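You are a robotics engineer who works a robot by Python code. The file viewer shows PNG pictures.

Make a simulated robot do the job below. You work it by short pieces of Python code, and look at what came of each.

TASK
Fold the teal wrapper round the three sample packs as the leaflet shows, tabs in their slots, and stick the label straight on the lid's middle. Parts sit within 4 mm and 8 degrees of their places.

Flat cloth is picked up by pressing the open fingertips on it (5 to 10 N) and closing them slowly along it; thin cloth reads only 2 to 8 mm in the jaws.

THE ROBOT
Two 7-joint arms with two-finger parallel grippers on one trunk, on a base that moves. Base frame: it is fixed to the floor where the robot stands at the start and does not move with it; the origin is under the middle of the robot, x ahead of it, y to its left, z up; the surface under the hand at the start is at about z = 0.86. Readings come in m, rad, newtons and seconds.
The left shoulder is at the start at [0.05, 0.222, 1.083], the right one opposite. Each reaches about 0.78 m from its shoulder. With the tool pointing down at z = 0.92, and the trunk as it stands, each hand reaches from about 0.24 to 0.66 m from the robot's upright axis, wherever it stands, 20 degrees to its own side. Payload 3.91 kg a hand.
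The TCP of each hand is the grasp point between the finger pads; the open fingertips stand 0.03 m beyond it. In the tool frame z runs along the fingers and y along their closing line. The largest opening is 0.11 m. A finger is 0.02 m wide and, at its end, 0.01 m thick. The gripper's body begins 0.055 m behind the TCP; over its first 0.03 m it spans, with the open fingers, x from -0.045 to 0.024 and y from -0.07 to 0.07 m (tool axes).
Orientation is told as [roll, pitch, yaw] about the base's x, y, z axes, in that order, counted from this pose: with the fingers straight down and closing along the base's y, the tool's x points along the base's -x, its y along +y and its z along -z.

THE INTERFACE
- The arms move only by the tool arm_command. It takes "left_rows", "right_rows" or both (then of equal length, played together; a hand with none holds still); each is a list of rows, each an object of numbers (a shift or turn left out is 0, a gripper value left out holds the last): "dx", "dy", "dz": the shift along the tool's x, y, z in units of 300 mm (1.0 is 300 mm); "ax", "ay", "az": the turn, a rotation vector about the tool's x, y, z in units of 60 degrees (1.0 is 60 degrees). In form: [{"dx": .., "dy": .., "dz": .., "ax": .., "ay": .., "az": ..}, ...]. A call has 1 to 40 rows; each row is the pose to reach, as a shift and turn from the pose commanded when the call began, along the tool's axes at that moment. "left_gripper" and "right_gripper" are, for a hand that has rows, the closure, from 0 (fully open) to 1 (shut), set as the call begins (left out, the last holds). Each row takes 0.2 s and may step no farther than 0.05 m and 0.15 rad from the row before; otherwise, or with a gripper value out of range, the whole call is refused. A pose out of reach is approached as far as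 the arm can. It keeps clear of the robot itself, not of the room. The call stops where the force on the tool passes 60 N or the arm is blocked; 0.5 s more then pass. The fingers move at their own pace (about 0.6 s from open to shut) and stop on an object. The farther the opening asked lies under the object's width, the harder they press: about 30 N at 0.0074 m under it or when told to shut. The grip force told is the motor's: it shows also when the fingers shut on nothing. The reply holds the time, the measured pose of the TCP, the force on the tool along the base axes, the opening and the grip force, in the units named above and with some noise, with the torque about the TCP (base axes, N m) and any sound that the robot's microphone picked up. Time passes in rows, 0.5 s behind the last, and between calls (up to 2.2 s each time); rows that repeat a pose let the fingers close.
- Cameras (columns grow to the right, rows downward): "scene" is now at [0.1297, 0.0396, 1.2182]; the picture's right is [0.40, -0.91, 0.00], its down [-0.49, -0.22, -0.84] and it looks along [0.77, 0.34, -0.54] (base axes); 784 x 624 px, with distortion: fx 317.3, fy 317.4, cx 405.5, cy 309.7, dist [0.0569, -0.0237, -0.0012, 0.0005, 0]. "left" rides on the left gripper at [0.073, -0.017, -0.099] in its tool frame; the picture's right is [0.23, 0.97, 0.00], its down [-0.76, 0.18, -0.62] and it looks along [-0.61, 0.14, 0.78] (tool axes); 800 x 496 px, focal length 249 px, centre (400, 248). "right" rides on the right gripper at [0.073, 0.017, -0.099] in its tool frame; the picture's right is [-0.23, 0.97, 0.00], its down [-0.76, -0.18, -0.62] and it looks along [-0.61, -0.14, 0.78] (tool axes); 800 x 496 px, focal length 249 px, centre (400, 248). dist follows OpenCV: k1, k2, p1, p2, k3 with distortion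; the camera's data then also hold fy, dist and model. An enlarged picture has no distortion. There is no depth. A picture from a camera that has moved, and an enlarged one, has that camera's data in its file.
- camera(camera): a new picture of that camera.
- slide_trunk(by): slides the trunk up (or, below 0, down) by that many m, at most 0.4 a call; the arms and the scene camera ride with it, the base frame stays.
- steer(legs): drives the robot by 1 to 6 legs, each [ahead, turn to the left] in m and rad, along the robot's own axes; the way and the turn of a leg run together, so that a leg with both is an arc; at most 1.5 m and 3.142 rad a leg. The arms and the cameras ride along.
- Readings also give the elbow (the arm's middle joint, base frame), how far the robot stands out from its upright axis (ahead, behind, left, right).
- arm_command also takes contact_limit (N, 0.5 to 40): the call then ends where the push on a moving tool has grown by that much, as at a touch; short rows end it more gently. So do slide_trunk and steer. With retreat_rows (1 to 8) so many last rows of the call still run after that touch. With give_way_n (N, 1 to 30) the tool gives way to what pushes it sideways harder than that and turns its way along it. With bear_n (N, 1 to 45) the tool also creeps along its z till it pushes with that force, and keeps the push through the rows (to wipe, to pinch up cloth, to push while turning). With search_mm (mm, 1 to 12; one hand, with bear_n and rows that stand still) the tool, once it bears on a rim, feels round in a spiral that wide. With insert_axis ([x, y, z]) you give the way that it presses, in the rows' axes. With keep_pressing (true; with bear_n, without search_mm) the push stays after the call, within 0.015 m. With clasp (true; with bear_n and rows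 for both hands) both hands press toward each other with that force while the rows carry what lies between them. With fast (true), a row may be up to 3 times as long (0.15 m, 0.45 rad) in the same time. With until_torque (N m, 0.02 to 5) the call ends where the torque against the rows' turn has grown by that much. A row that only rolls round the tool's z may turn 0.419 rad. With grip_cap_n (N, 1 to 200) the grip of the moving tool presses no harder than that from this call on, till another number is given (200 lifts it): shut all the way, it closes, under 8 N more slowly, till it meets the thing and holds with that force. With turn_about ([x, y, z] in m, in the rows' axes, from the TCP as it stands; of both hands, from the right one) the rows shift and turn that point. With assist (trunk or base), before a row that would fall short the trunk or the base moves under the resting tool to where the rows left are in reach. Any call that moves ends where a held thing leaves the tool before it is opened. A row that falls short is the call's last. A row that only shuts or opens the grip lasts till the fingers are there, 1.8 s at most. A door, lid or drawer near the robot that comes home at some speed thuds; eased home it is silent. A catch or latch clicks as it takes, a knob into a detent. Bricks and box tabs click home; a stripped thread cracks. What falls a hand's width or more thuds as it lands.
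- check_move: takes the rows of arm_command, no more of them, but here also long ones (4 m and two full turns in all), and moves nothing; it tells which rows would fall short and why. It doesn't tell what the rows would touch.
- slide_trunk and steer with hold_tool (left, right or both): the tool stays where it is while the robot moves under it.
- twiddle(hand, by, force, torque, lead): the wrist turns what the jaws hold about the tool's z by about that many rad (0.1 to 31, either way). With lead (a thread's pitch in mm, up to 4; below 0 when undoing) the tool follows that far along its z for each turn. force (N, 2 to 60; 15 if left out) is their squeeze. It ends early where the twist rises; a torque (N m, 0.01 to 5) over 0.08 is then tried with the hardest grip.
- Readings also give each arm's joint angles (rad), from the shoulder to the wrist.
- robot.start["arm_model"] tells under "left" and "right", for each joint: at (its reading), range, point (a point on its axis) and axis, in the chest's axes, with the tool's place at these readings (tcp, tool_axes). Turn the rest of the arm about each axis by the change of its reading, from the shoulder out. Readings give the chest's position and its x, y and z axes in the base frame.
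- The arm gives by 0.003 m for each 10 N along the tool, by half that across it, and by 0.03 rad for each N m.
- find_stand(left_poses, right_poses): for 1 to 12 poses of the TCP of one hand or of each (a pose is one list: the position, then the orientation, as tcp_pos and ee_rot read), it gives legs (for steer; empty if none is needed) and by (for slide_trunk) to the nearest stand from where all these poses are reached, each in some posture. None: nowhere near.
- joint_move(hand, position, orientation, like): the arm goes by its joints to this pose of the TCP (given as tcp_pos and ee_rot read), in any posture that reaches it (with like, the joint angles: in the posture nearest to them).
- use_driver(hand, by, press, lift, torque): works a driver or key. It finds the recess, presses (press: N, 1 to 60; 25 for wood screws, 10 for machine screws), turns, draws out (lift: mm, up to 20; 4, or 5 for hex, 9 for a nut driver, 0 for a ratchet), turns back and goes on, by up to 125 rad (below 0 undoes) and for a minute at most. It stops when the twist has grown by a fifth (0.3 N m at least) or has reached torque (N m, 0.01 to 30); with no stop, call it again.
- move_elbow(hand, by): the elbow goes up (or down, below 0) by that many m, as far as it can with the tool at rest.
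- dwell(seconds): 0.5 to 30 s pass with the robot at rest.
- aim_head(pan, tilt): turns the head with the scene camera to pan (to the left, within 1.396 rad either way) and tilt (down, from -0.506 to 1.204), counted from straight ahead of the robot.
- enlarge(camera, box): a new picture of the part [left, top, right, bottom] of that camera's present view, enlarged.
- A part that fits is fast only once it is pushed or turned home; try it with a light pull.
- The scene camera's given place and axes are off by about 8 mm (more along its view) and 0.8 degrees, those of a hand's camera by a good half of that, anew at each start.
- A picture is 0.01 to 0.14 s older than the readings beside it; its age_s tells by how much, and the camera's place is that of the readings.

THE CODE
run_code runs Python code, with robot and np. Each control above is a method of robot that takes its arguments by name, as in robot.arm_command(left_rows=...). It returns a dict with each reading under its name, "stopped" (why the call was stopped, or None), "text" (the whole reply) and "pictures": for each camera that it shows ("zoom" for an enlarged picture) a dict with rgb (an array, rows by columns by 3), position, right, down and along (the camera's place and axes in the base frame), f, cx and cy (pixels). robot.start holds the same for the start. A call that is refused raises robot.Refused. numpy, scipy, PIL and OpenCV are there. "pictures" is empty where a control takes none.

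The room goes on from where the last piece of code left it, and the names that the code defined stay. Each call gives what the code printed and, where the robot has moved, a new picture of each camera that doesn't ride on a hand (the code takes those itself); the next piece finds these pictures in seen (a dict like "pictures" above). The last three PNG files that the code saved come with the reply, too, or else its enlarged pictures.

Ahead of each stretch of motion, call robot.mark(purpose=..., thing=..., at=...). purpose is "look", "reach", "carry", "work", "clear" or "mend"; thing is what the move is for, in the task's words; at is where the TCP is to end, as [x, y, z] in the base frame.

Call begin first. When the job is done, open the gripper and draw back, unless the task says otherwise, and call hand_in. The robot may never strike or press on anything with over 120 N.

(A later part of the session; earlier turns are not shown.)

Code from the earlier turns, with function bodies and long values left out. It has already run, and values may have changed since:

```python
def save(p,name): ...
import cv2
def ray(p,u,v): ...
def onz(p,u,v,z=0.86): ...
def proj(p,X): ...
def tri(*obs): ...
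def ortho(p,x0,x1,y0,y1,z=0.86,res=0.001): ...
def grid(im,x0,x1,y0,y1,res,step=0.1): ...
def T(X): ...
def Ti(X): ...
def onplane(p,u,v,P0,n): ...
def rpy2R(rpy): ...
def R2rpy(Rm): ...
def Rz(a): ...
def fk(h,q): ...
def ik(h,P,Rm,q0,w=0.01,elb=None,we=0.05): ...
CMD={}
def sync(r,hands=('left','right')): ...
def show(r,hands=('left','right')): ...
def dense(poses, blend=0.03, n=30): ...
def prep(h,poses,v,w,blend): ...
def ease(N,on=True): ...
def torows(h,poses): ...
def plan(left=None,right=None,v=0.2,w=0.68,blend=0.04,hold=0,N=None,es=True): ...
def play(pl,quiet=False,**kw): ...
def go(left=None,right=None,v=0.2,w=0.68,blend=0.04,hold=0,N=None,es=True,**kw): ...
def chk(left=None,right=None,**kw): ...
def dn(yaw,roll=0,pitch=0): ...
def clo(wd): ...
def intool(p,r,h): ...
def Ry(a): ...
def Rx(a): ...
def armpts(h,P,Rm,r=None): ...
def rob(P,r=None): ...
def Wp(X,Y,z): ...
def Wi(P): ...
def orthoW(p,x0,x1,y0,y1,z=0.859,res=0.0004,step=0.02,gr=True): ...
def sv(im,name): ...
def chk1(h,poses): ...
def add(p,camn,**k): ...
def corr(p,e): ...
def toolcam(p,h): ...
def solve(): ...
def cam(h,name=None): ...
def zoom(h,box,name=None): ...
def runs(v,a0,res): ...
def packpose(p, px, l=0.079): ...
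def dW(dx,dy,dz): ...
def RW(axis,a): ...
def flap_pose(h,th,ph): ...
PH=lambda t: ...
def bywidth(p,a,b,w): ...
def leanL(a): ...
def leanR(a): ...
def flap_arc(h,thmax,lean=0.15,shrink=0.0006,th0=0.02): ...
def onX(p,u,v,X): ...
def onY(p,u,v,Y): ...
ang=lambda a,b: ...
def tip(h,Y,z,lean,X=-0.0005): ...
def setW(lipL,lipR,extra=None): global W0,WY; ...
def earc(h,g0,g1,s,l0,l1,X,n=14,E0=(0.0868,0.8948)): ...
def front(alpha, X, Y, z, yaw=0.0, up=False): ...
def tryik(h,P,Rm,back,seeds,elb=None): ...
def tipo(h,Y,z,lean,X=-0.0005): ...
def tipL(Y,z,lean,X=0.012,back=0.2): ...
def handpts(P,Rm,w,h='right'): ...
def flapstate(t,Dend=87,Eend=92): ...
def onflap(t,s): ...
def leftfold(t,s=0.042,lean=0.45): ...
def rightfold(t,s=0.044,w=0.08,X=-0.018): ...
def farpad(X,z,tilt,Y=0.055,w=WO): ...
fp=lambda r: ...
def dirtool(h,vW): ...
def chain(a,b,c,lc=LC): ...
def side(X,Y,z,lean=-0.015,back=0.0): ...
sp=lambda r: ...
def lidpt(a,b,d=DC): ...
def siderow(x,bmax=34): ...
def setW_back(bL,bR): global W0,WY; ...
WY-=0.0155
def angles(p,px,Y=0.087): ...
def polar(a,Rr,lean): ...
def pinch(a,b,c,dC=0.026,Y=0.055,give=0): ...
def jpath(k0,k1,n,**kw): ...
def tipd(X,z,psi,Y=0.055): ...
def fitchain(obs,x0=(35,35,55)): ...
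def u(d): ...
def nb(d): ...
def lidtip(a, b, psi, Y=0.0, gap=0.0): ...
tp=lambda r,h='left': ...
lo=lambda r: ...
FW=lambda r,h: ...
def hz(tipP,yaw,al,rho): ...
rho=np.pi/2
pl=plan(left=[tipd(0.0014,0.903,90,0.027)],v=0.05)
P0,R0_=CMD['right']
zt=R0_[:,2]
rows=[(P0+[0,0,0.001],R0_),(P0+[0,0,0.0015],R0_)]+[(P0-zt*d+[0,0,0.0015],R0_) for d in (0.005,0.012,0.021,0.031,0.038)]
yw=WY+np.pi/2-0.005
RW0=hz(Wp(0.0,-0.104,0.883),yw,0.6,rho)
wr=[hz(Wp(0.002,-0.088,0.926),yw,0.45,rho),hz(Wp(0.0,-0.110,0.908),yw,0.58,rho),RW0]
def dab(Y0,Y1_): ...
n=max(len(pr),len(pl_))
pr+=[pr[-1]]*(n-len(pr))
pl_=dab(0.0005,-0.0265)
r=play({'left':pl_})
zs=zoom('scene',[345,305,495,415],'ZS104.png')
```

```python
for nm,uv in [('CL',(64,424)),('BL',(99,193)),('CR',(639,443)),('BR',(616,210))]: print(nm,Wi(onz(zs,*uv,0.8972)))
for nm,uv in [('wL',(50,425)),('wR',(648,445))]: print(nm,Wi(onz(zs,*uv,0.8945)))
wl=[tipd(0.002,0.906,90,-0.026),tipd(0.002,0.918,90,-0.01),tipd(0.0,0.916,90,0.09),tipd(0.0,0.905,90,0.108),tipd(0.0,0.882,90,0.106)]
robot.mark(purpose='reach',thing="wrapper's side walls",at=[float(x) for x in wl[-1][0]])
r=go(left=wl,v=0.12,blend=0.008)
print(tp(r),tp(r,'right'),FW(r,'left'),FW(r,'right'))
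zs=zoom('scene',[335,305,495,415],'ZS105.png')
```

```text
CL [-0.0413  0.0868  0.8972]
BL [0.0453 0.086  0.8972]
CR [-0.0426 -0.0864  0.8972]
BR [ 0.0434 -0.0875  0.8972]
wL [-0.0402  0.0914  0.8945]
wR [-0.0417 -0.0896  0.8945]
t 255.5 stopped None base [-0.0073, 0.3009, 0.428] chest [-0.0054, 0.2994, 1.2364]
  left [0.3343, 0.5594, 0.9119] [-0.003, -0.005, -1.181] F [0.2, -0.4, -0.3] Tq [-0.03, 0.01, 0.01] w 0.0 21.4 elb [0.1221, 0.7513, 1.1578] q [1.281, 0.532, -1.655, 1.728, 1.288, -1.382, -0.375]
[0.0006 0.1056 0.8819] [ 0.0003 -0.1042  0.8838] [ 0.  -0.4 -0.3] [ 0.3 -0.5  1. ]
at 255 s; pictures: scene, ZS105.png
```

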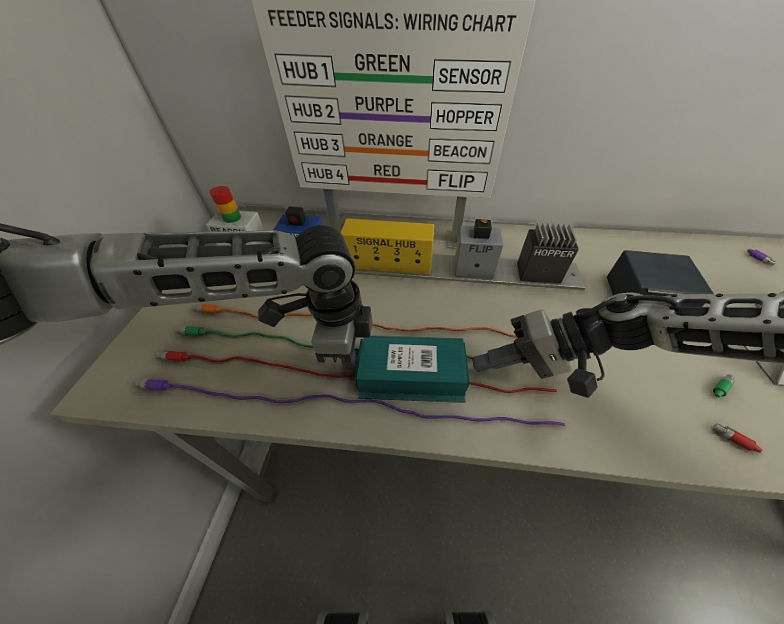

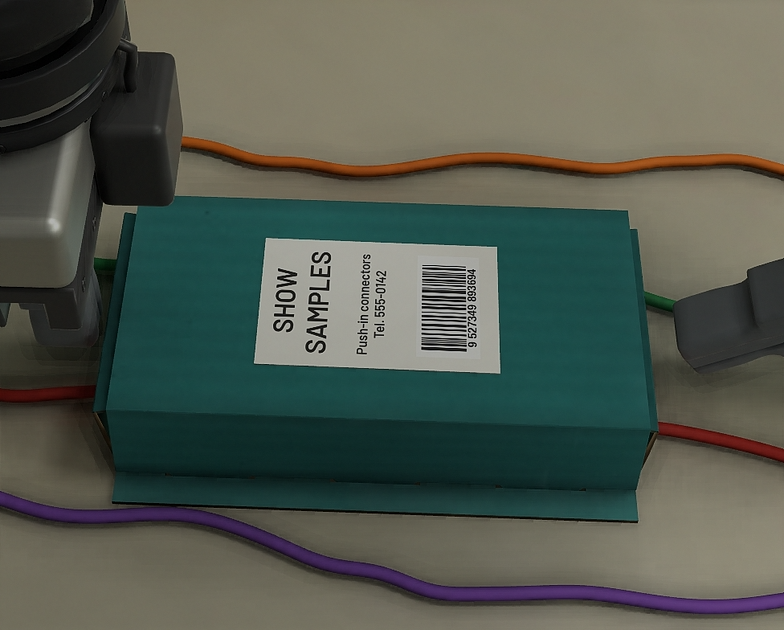

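```python
wl=[tipd(0.0,0.882,90,0.0955)]; wr=[hz(Wp(0.0,-0.0915,0.8835),yw,0.6,rho)]
robot.mark(purpose='work',thing="wrapper's side walls",at=[float(x) for x in wl[-1][0]])
r=go(left=wl,right=wr,v=0.02,hold=1)
print(tp(r),tp(r,'right'),FW(r,'left'),FW(r,'right'))
zs=zoom('scene',[335,305,495,415],'ZS106.png')
zr=zoom('right',[250,60,480,290],'ZR106.png')
```

```text
t 256.8 stopped None base [-0.0073, 0.3009, 0.428] chest [-0.0057, 0.2993, 1.2366]
  left [0.3369, 0.5521, 0.912] [-0.001, 0.002, -1.175] F [-4.0, 4.8, 2.0] Tq [0.04, 0.03, 0.0] w 0.0 20.7 elb [0.1309, 0.7453, 1.1606] q [1.281, 0.501, -1.653, 1.71, 1.286, -1.395, -0.36]
  right [0.4195, 0.3513, 0.9006] [0.973, -0.003, 0.386] F [1.0, -4.7, 1.1] Tq [-0.01, 0.01, 0.03] w 0.0001 23.6 elb [0.3943, -0.0095, 1.1808] q [1.337, 0.915, -2.047, 1.662, -0.377, 0.539, 2.878]
[0.0002 0.0981 0.882 ] [ 0.0001 -0.0943  0.8837] [-1.9  6.   2. ] [-0.9 -4.7  1.1]
at 257 s; pictures: scene, ZS106.png, ZR106.png
```

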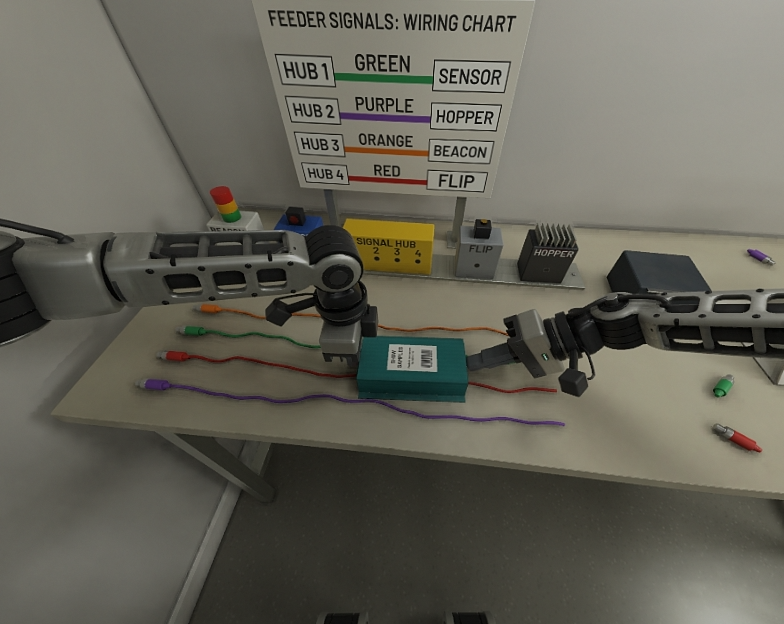

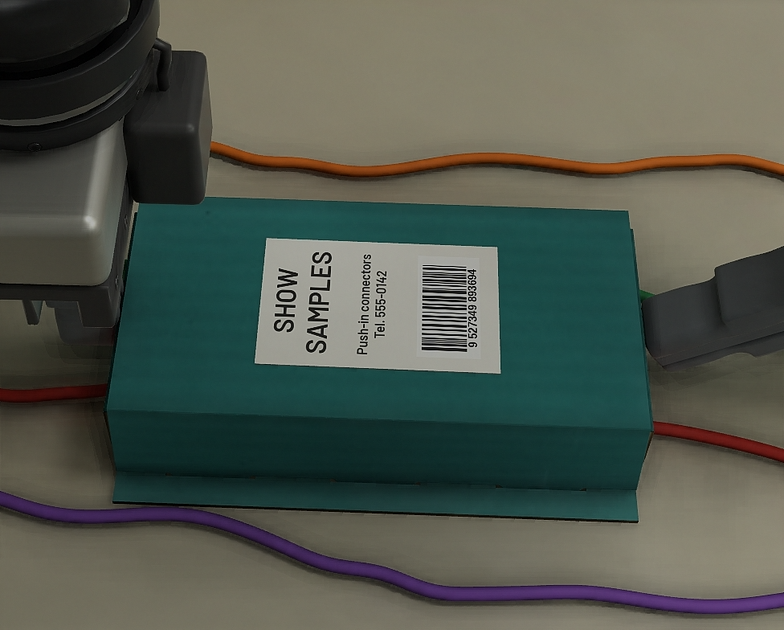

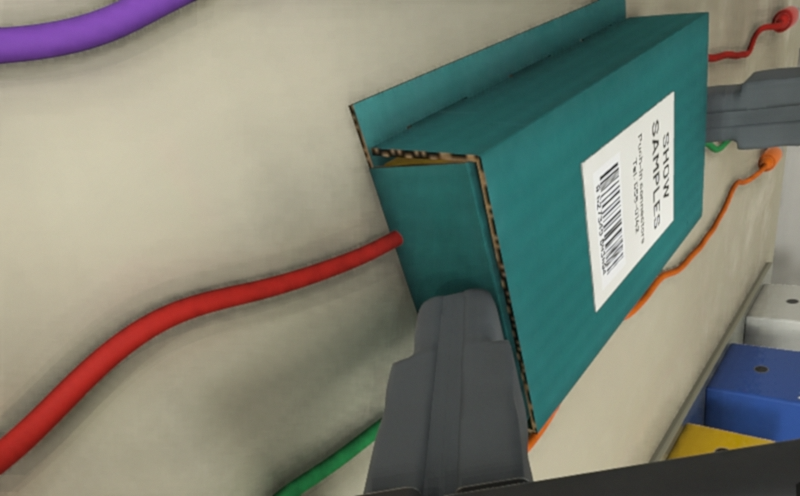

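```python
wl=[tipd(0.0,0.884,90,0.112),tipd(0.0,0.945,90,0.14)]; wr=[hz(Wp(0.0,-0.108,0.888),yw,0.6,rho),hz(Wp(0.0,-0.14,0.95),yw,0.6,rho)]
robot.mark(purpose='clear',thing="wrapper",at=[float(x) for x in wl[-1][0]])
r=go(left=wl,right=wr,v=0.08,blend=0.01)
zs=zoom('scene',[345,325,480,415],'ZS107.png')
zr=zoom('right',[170,60,420,280],'ZR107.png')
zl=zoom('left',[300,140,500,320],'ZL107.png')
```

```text
t 259.2 stopped None base [-0.0073, 0.3009, 0.428] chest [-0.0054, 0.2994, 1.2365]
  left [0.321, 0.5909, 0.9731] [-0.001, -0.001, -1.181] F [0.1, -0.4, 0.0] Tq [0.01, 0.0, 0.01] w 0.0 21.0 elb [0.0993, 0.7766, 1.1879] q [1.377, 0.658, -1.574, 1.841, 1.393, -1.492, -0.417]
  right [0.4353, 0.3099, 0.9681] [0.975, -0.001, 0.388] F [0.9, -0.5, -0.1] Tq [-0.02, -0.01, -0.05] w 0.0001 23.5 elb [0.3753, -0.0519, 1.2222] q [1.552, 1.096, -2.105, 1.775, -0.443, 0.682, 2.998]
at 259 s; pictures: scene, ZS107.png, ZR107.png, ZL107.png
```

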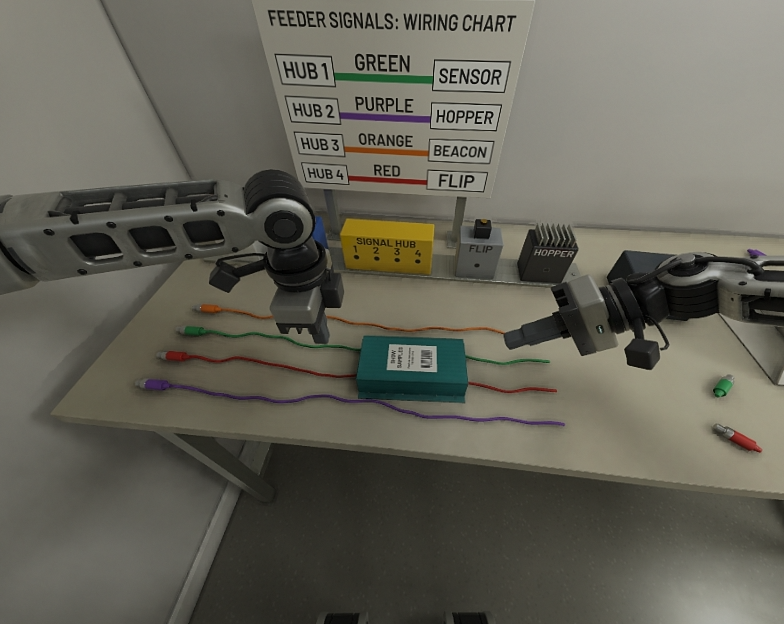

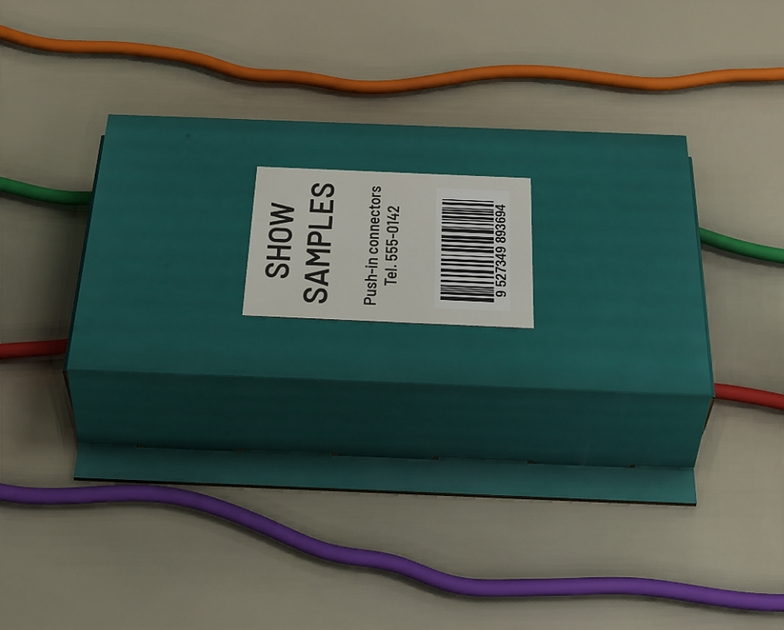

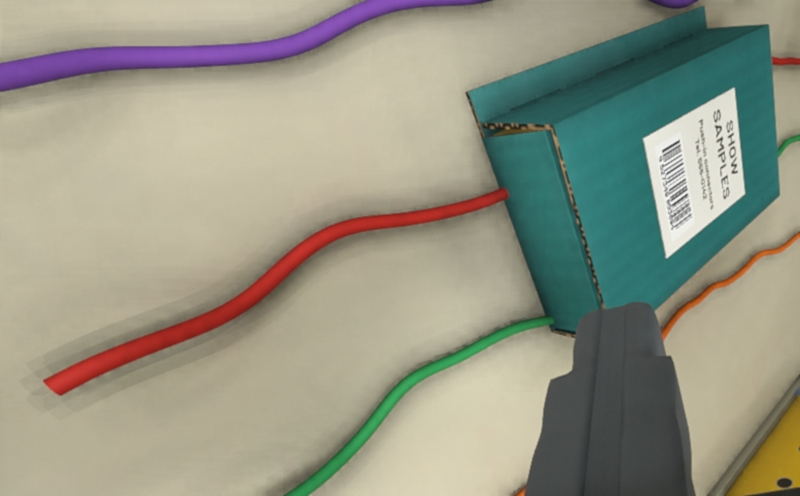

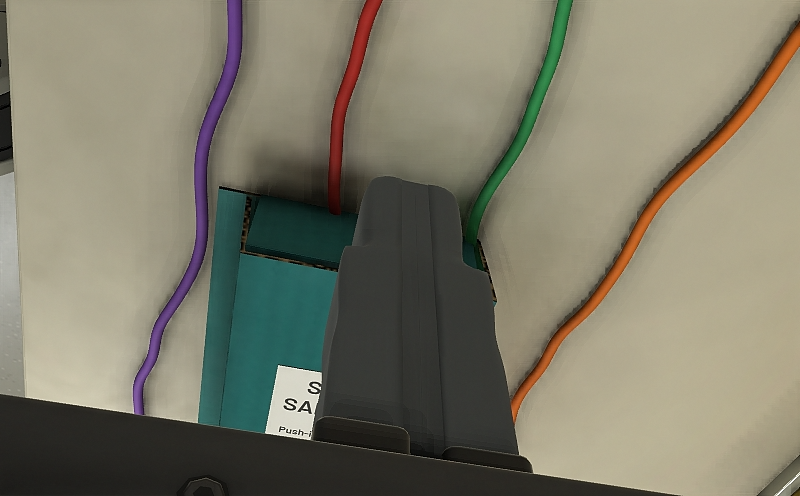

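```python
src=np.float32([(108,114),(686,136),(711,395),(69,369)]); dst=np.float32([(43,86.8),(43,-86.8),(-43,-86.8),(-43,86.8)])
H=cv2.getPerspectiveTransform(src,dst)
lab=cv2.perspectiveTransform(np.float32([[(257,166),(531,179),(534,328),(242,315)]]),H)[0]
print(lab.round(1),'centre mm',lab.mean(0).round(2),'angle deg',np.degrees(np.arctan2((lab[0]-lab[1]+lab[3]-lab[2])[0],(lab[0]-lab[1]+lab[3]-lab[2])[1])).round(2))
wl=[tipd(-0.01,1.01,90,0.13)]; wr=[hz(Wp(-0.01,-0.165,1.015),yw-0.1,0.55,rho)]
chk(left=wl,right=wr,v=0.12)
```

```text
[[ 26.1  40.7]
 [ 25.2 -40. ]
 [-24.6 -39.6]
 [-24.2  41.3]] centre mm [0.65 0.57] angle deg 0.46
rows [5, 5]
every row is in reach
at 259 s; pictures: scene
```

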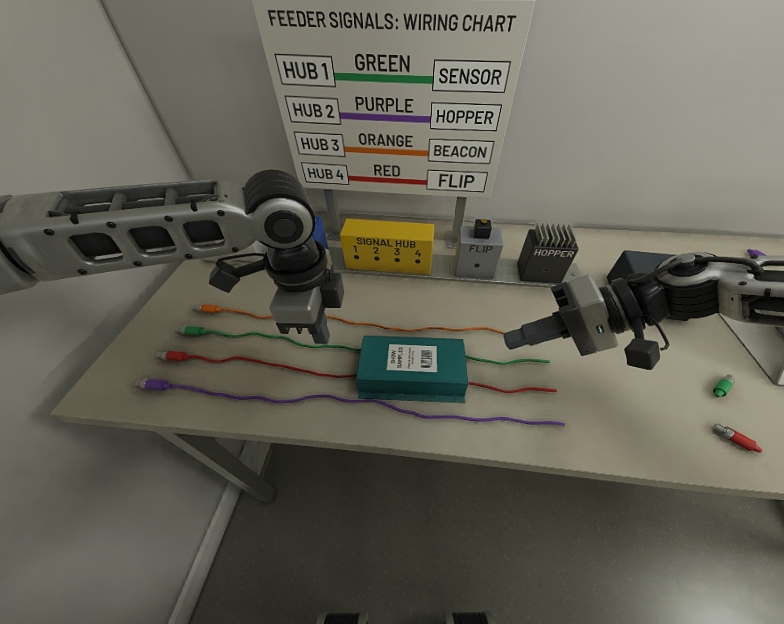

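```python
robot.mark(purpose='clear',thing="wrapper",at=[float(x) for x in wl[-1][0]])
r=go(left=wl,right=wr,v=0.12,left_gripper=0.0,right_gripper=0.0)
zs=zoom('scene',[345,325,480,415],'ZS108.png')
z2=zoom('scene',[355,378,470,410],'ZS109.png')
```

```text
t 260.7 stopped None base [-0.0073, 0.3009, 0.428] chest [-0.0054, 0.3001, 1.2372]
  left [0.3154, 0.5778, 1.0398] [0.002, -0.002, -1.177] F [0.1, -0.3, 0.2] Tq [-0.01, -0.01, -0.03] w 0.11 0.0 elb [0.1062, 0.7744, 1.2189] q [1.494, 0.653, -1.508, 1.909, 1.518, -1.604, -0.353]
  right [0.4345, 0.2806, 1.0309] [1.027, 0.003, 0.283] F [-1.2, -0.3, -0.3] Tq [0.02, 0.05, 0.0] w 0.11 0.1 elb [0.3408, -0.0896, 1.2651] q [1.967, 1.248, -2.421, 1.939, -0.337, 0.675, 3.032]
at 261 s; pictures: scene, ZS108.png, ZS109.png
```

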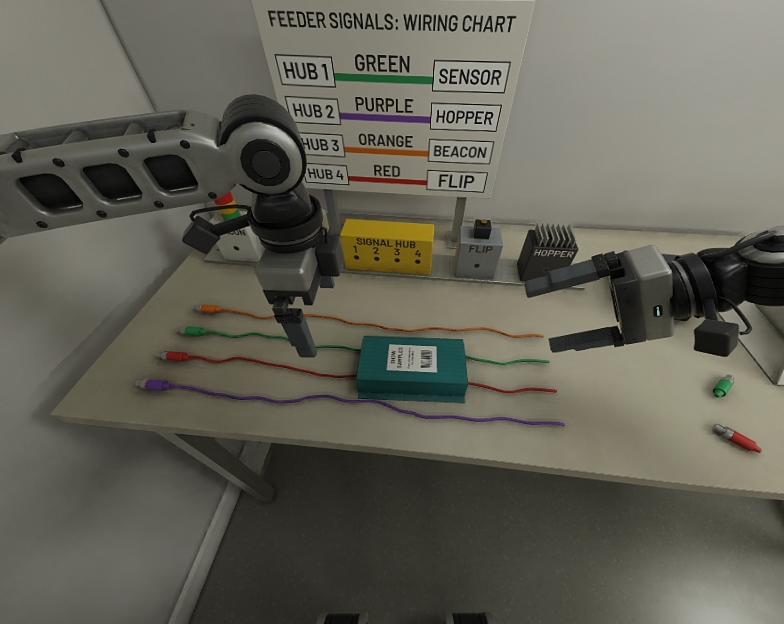

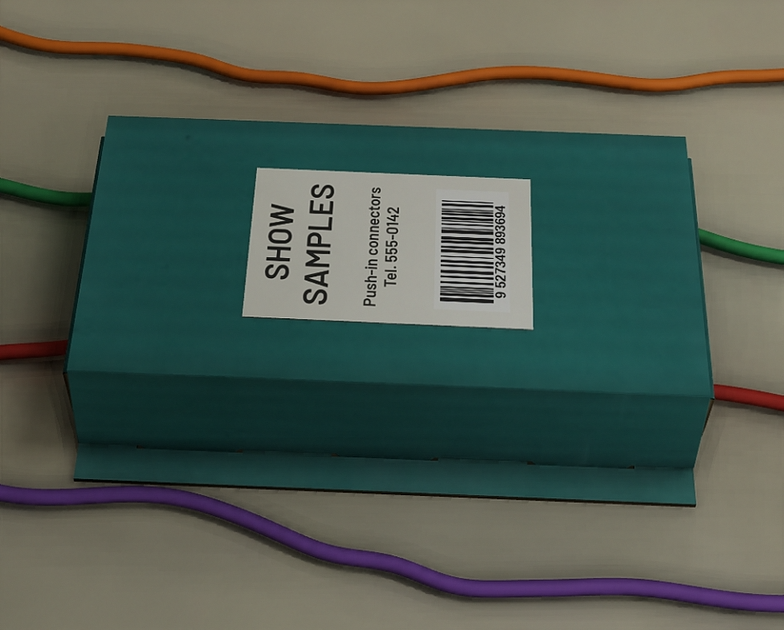

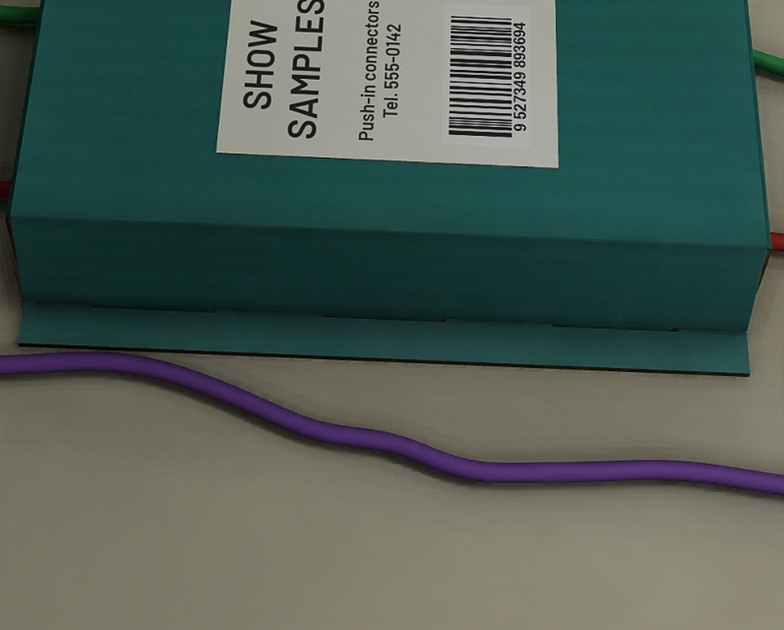

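Request:
hand_in()

```text
Handed in.
```

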